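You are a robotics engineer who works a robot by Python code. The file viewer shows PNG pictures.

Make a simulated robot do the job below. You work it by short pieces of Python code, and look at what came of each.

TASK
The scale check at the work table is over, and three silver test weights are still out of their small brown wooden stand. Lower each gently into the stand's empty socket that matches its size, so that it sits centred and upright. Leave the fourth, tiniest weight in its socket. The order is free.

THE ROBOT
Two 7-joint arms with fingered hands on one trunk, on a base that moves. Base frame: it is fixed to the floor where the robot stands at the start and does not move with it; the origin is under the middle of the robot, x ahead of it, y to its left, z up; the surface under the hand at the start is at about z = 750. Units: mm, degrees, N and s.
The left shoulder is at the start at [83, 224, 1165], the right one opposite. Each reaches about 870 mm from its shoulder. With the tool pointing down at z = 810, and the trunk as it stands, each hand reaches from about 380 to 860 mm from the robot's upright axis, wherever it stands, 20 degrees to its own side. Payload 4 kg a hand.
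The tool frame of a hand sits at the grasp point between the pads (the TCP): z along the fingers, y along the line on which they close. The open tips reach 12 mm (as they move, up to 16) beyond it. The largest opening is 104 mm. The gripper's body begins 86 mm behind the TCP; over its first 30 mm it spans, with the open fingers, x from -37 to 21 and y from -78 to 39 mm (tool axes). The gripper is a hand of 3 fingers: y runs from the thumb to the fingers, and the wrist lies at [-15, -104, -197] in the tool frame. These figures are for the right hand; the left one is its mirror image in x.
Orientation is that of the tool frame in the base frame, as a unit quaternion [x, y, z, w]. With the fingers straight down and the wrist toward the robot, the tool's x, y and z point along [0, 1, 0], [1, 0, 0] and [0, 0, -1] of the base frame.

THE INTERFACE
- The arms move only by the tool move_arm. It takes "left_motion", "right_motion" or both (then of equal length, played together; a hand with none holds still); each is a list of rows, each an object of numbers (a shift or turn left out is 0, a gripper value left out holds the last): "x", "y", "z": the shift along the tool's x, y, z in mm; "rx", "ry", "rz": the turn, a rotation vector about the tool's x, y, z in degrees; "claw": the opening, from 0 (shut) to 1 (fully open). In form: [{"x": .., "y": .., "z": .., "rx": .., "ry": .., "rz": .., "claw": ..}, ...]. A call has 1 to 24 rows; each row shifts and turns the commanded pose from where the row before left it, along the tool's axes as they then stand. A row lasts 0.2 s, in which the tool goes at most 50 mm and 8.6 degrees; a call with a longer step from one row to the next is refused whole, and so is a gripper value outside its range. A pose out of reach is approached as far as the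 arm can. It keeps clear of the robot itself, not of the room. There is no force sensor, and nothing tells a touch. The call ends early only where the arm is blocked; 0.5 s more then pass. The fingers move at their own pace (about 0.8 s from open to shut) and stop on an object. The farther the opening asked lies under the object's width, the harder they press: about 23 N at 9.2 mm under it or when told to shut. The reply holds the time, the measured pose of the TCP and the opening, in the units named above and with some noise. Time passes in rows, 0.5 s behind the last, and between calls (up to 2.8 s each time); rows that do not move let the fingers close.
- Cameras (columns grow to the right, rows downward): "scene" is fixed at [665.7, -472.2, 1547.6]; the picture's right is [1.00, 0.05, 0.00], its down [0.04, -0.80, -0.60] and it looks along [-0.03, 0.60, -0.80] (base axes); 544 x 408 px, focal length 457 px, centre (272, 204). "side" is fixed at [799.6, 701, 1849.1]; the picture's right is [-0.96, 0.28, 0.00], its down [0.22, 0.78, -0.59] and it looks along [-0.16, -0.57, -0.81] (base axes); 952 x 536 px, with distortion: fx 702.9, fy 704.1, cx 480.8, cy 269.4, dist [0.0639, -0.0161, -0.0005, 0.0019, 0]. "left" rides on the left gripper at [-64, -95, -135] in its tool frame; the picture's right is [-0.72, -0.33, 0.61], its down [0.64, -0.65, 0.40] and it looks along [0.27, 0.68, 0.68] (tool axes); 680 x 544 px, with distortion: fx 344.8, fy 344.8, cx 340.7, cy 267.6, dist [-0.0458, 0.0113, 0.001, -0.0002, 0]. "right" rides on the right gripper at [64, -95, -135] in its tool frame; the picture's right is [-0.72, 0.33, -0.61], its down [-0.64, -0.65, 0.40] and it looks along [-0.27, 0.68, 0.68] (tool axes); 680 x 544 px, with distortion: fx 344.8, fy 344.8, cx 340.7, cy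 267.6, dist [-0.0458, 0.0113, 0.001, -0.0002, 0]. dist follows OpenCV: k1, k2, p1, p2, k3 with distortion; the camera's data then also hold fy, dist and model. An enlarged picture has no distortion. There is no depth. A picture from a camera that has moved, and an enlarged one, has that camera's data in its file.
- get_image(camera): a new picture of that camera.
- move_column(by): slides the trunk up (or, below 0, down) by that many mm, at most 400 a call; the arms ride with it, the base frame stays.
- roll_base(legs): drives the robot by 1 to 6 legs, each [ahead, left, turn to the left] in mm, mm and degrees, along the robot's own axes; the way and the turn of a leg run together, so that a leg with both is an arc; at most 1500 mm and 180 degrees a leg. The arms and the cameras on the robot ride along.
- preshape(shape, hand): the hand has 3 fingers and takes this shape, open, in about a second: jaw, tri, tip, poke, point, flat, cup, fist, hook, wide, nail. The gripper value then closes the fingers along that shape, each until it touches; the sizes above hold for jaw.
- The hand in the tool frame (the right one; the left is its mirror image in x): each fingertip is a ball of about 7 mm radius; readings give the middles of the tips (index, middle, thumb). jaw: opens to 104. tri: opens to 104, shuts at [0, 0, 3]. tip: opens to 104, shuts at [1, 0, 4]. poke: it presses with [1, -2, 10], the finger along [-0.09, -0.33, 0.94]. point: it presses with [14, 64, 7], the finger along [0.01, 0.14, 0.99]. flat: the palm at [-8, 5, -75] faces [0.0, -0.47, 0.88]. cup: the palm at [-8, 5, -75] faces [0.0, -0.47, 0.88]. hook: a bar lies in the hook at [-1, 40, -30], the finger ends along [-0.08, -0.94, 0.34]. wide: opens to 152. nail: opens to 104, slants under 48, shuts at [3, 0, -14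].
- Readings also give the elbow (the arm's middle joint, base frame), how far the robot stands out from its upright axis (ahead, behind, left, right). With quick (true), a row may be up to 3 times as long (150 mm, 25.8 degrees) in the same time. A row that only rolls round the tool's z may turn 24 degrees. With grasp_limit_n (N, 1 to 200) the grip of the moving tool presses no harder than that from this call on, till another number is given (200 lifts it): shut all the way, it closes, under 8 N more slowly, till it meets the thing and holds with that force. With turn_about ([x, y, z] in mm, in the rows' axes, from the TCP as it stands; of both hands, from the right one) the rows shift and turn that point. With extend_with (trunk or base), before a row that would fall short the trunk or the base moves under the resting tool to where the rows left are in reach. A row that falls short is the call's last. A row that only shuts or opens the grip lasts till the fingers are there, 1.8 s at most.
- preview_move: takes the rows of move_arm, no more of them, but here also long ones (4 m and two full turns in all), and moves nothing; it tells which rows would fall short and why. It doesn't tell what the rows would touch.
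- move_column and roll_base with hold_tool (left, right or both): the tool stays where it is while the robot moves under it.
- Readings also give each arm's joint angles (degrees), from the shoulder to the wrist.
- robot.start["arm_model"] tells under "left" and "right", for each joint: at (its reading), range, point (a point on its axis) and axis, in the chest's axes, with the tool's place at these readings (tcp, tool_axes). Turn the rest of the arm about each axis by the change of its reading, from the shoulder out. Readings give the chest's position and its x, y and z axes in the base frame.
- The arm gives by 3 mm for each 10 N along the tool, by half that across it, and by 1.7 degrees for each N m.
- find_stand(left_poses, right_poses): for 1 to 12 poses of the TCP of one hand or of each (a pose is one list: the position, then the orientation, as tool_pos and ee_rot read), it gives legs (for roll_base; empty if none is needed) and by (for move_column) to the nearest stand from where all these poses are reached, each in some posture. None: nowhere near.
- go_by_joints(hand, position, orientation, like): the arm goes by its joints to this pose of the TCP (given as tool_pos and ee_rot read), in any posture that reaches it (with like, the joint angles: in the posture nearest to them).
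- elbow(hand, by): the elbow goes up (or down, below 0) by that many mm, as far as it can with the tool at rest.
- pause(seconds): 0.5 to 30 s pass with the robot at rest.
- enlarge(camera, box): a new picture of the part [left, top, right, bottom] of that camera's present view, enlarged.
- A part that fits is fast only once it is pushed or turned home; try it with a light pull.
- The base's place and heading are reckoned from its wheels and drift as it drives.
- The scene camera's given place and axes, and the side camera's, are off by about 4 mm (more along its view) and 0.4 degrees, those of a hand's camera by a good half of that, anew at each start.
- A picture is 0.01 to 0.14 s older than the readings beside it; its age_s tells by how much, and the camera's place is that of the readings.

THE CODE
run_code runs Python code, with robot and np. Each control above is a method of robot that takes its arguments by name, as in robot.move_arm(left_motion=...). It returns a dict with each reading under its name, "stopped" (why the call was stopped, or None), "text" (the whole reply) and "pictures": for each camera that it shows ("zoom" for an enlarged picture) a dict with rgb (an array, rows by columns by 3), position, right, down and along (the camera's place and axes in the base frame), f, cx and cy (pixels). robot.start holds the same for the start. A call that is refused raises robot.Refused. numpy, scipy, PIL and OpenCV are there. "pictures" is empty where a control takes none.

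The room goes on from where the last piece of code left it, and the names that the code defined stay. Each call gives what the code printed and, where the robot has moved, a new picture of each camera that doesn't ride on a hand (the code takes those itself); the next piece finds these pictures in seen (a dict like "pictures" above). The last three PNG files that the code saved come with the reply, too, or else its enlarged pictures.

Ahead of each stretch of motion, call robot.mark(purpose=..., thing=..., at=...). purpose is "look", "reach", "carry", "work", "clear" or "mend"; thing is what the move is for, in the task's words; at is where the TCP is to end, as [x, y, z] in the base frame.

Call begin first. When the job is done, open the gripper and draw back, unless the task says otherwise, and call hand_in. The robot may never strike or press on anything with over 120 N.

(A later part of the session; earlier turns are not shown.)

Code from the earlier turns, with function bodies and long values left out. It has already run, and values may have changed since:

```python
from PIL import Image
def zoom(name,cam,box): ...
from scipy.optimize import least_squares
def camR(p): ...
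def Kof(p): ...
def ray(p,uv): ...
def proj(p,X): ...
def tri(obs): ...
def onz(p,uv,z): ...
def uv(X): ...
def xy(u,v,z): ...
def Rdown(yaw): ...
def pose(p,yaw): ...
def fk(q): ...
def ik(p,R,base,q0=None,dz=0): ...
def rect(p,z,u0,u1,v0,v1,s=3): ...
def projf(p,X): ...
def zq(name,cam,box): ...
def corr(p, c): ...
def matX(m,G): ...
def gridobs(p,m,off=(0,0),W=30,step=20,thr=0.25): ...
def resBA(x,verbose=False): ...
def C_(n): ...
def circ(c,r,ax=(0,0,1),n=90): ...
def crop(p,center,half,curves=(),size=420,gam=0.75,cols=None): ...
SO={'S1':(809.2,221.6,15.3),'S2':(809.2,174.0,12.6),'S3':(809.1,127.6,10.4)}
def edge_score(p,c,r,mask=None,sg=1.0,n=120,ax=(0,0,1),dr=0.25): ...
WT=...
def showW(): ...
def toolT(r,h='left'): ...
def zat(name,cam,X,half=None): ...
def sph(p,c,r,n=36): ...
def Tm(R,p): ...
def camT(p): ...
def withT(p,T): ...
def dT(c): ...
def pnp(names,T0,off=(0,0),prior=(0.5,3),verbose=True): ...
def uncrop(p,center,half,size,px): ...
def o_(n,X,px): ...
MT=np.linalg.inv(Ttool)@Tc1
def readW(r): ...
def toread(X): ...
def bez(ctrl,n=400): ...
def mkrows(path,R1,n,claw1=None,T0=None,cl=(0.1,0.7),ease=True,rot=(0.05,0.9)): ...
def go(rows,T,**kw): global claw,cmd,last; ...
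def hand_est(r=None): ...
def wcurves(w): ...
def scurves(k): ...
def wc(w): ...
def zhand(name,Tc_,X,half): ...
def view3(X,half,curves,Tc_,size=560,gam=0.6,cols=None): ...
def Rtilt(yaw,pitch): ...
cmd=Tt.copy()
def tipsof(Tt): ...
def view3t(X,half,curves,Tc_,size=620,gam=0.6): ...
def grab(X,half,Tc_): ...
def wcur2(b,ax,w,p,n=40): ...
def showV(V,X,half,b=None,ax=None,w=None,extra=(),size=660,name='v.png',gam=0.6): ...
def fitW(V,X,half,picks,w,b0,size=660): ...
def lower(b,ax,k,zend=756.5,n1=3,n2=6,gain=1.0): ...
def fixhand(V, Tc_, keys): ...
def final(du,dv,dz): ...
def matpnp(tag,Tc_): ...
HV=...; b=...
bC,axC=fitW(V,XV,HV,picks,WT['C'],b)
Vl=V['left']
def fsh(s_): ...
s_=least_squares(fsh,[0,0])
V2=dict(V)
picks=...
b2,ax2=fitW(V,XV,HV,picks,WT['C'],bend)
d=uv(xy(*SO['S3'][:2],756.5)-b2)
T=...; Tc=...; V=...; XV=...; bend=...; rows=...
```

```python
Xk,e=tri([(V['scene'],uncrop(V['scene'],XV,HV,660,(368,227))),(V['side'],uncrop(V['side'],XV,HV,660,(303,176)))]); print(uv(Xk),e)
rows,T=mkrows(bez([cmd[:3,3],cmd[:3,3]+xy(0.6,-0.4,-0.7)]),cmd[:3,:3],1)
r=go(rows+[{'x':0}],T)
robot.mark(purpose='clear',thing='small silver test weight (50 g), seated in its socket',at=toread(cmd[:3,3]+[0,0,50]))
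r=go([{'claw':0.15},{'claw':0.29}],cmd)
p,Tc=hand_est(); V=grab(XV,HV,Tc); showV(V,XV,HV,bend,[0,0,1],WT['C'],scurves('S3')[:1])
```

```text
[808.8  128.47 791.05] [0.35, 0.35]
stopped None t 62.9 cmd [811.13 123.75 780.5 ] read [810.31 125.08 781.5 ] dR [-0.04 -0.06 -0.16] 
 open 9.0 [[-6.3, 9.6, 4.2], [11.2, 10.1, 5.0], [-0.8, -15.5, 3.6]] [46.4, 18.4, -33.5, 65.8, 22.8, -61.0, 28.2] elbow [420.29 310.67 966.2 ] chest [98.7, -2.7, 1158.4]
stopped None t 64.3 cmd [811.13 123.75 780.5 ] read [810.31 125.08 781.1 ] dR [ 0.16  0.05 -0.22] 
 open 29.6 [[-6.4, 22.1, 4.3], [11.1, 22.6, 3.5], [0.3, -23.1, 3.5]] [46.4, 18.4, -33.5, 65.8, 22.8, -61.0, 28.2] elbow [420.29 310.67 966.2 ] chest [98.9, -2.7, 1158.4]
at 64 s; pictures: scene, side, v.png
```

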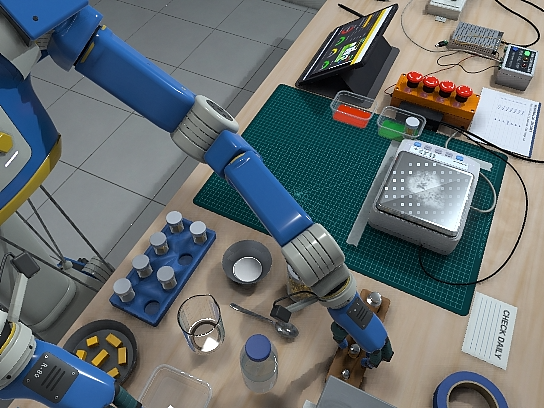

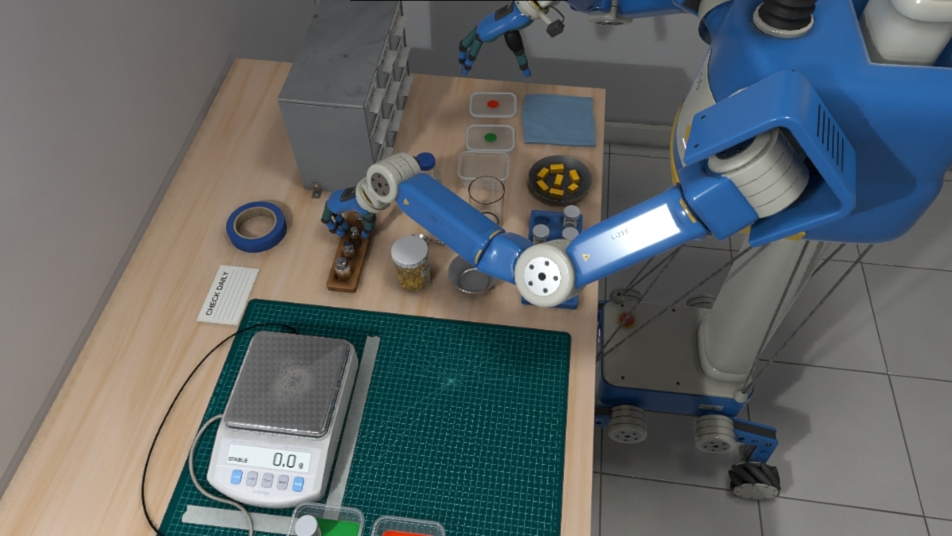

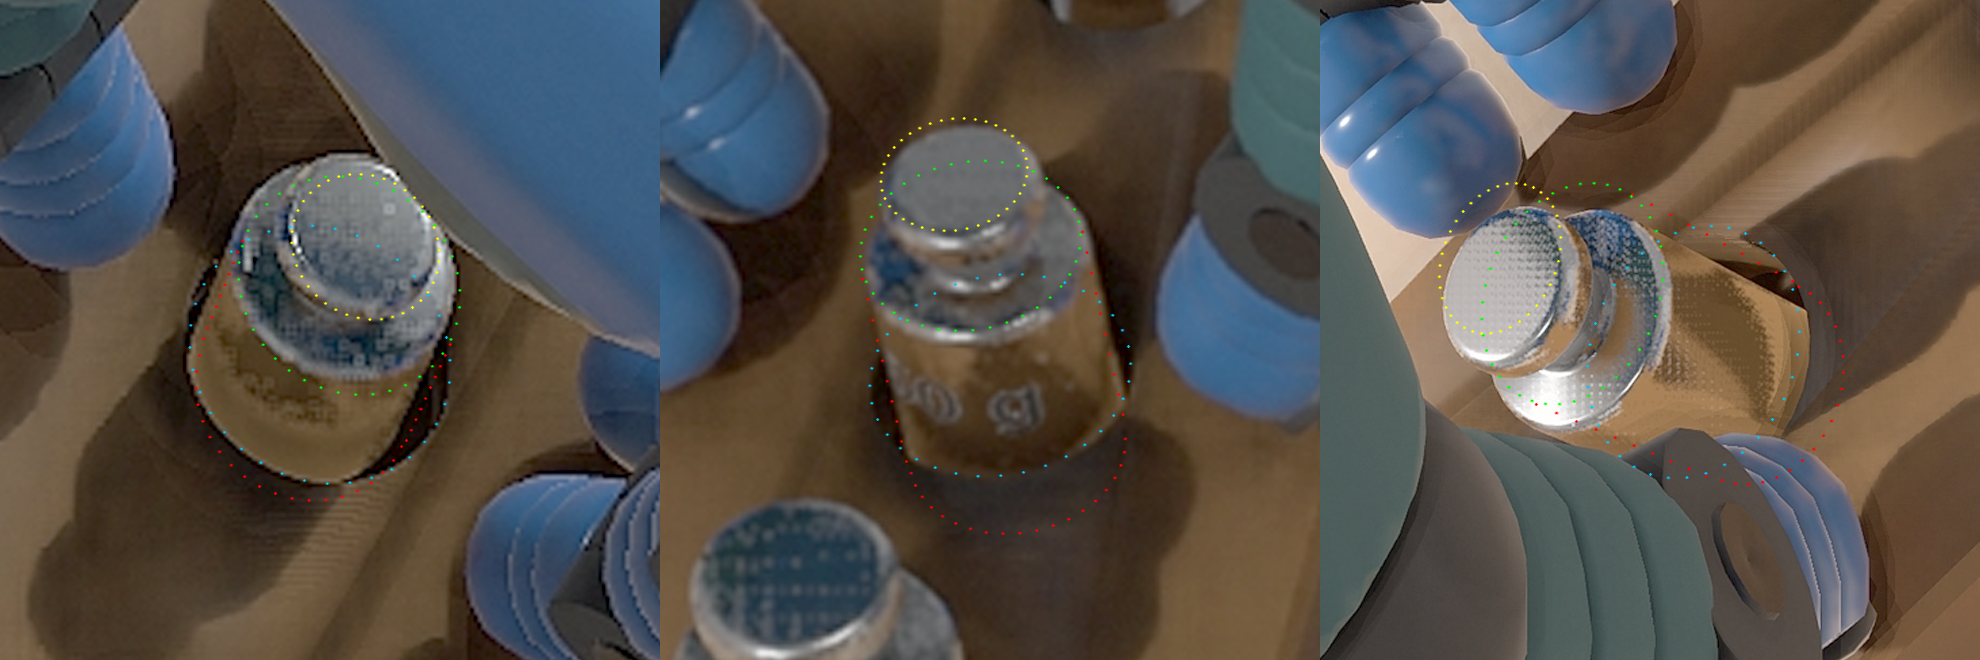

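```python
p0=cmd[:3,3]; p1=p0+[0,0,35]; pe=xy(690,250,965)
path=np.vstack([bez([p0,p1],30),bez([p1,p1+[0,0,90],pe+xy(45,-45,-10),pe])])
rows,T=mkrows(path,Rtilt(-28,1.5),12,claw1=1.0,cl=(0.45,0.9),rot=(0.2,0.9))
pv=robot.preview_move(left_motion=rows); print(pv['text'])
if 'every row is in reach' in pv['text']:
    robot.mark(purpose='clear',thing='wooden stand with the silver test weights',at=toread(pe))
    r=go(rows,T)
    ims=[]
    for cam in ['scene','side']:
        row=[]
        for k,s in (('A','S1'),('B','S2'),('C','S3')):
            b=xy(*SO[s][:2],756.5); X=b+[0,0,WT[k]['r']*1.8]; zat('f'+k+'_'+cam,cam,X,32); p=C_('f'+k+'_'+cam)
            row.append(crop(p,X,30,wcur2(b,[0,0,1],WT[k],p)+scurves(s)[:1],560,0.6))
        ims.append(np.hstack(row))
    Image.fromarray(np.vstack(ims)).save('fin.png')
    zoom('end_side','side',[300,195,410,305])
```

```text
every row is in reach
left fingertips at the last pose, as now bent (base frame): [[746.0, -63.0, 962.0], [755.0, -49.0, 962.0], [709.0, -37.0, 962.0]]
stopped None t 67.7 cmd [690. 250. 965.] read [688.71 249.24 965.1 ] dR [-0.19 -0.08  0.24] 
 open 96.7 [[-5.9, 57.9, 4.1], [10.9, 59.2, 3.2], [-1.0, -60.1, 1.4]] [36.6, 41.4, -16.3, 112.2, 37.5, -93.2, 32.2] elbow [370.17 443.6  992.3 ] chest [99.6, -1.5, 1158.3]
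end_side (537, 952, 3) {'position': array([ 799.6,  701. , 1849.1]), 'right': array([-0.96,  0.28,  0.  ]), 'down': array([ 0.22,  0.78, -0.59]), 'along': array([-0.16, -0.57, -0.81]), 'f': 3437.2, 'cx': 1089.7, 'cy': 362.7, 'age_s': 0.028}
at 69 s; pictures: scene, side, fin.png, end_side.png
```

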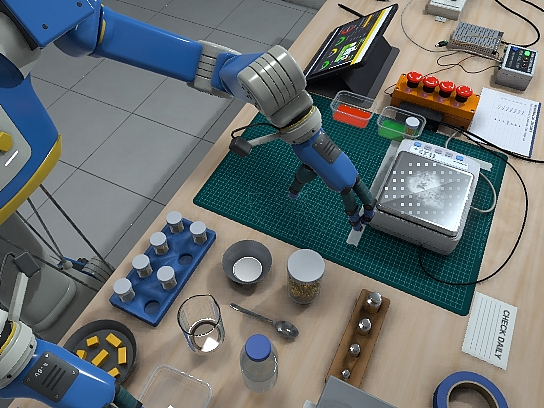

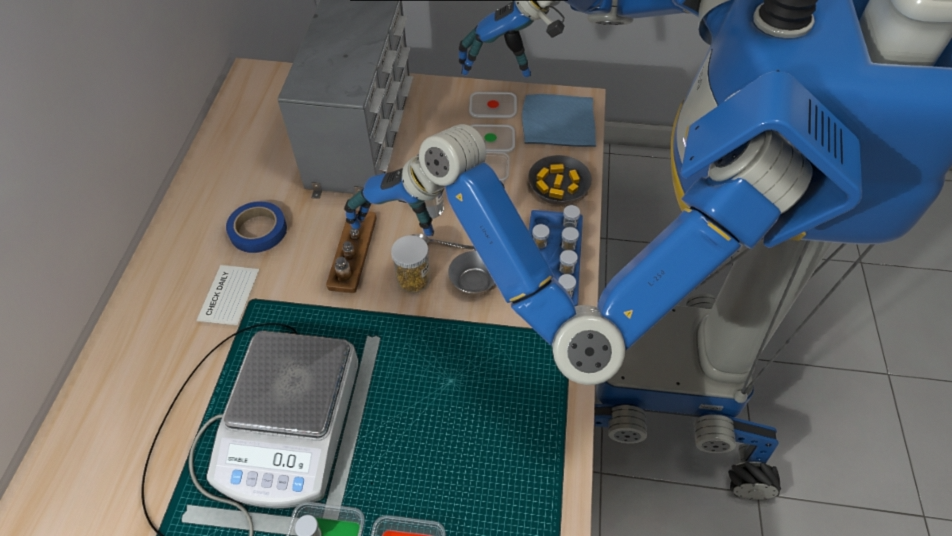

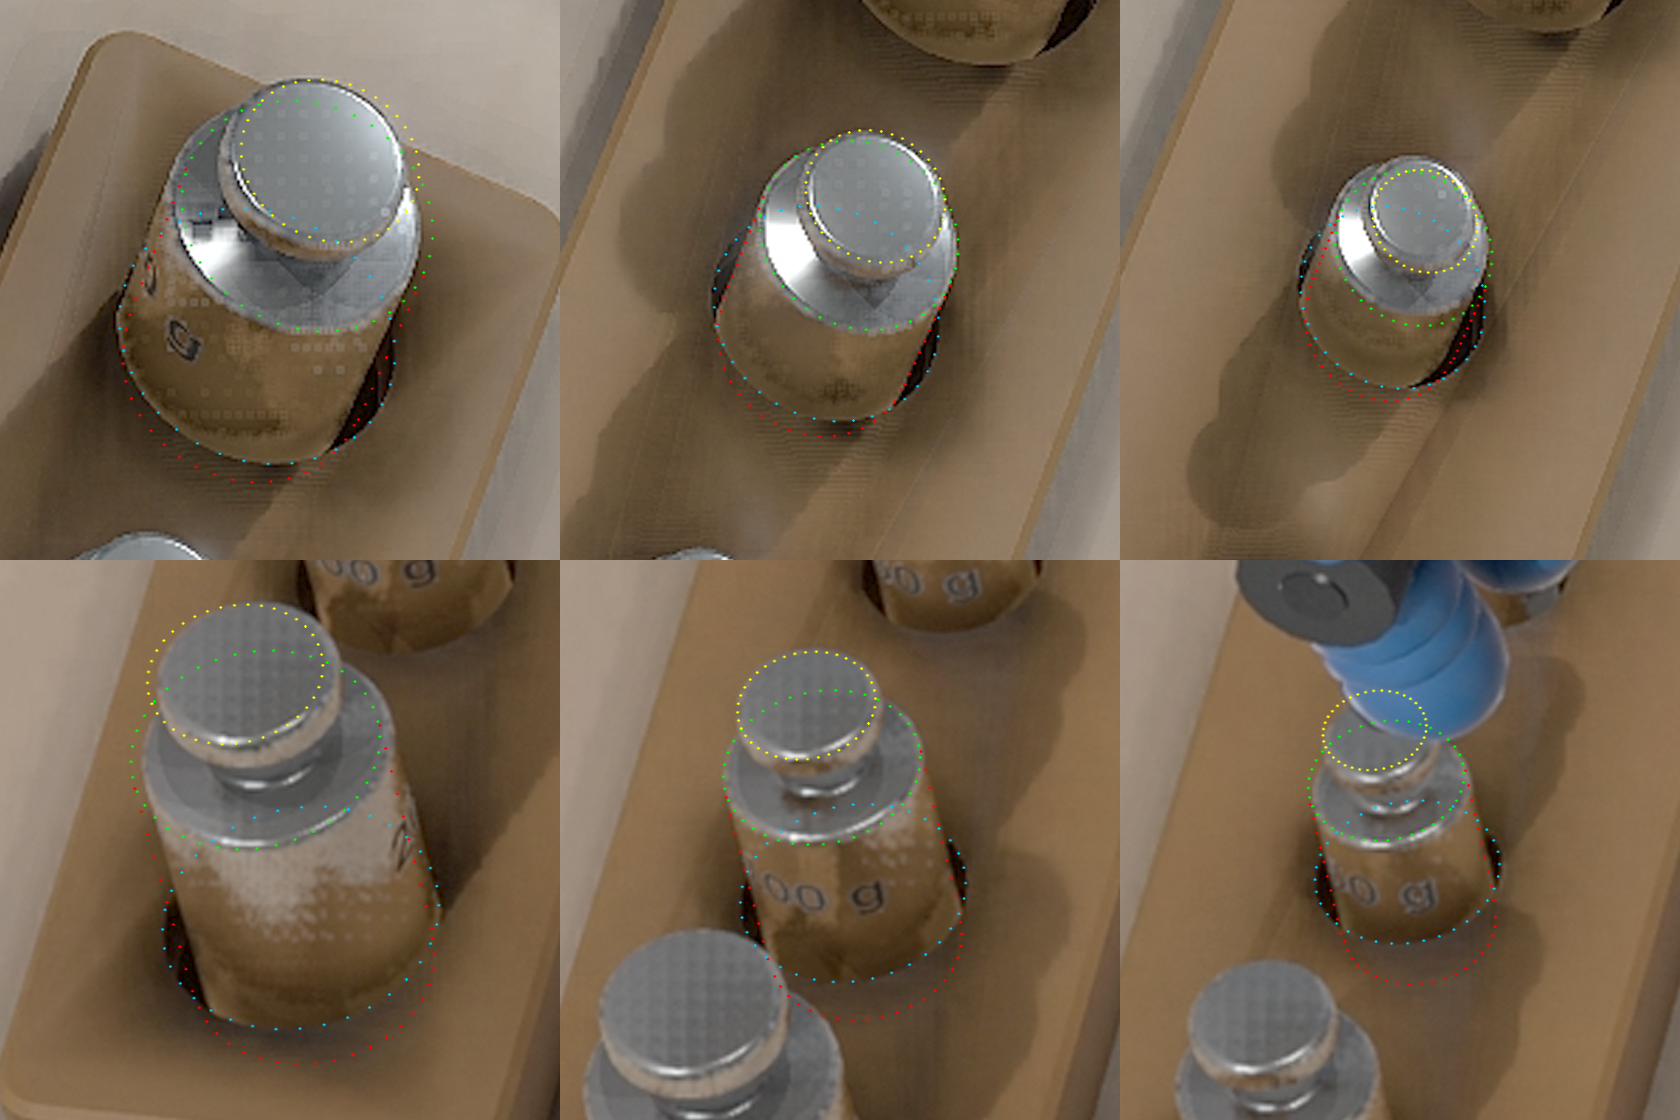

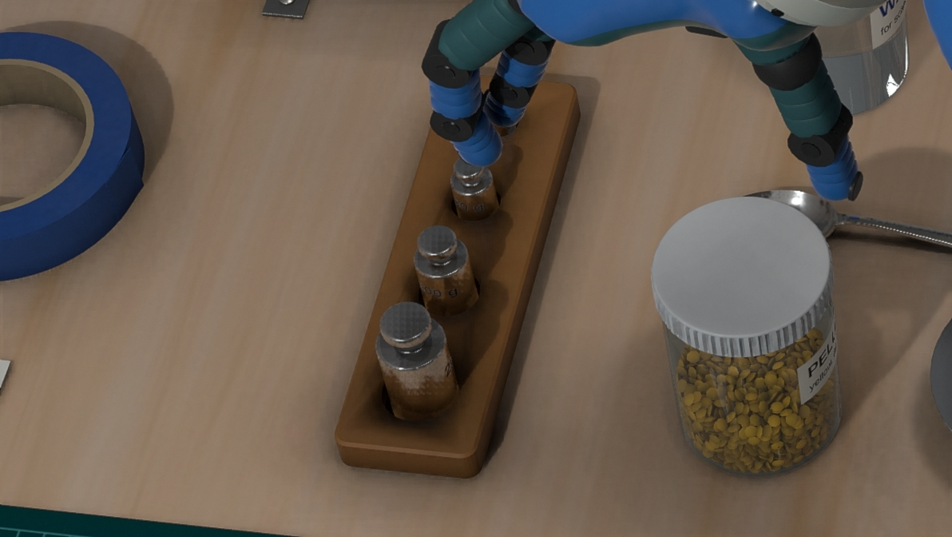

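Request:
hand_in()

```text
Handed in.
```

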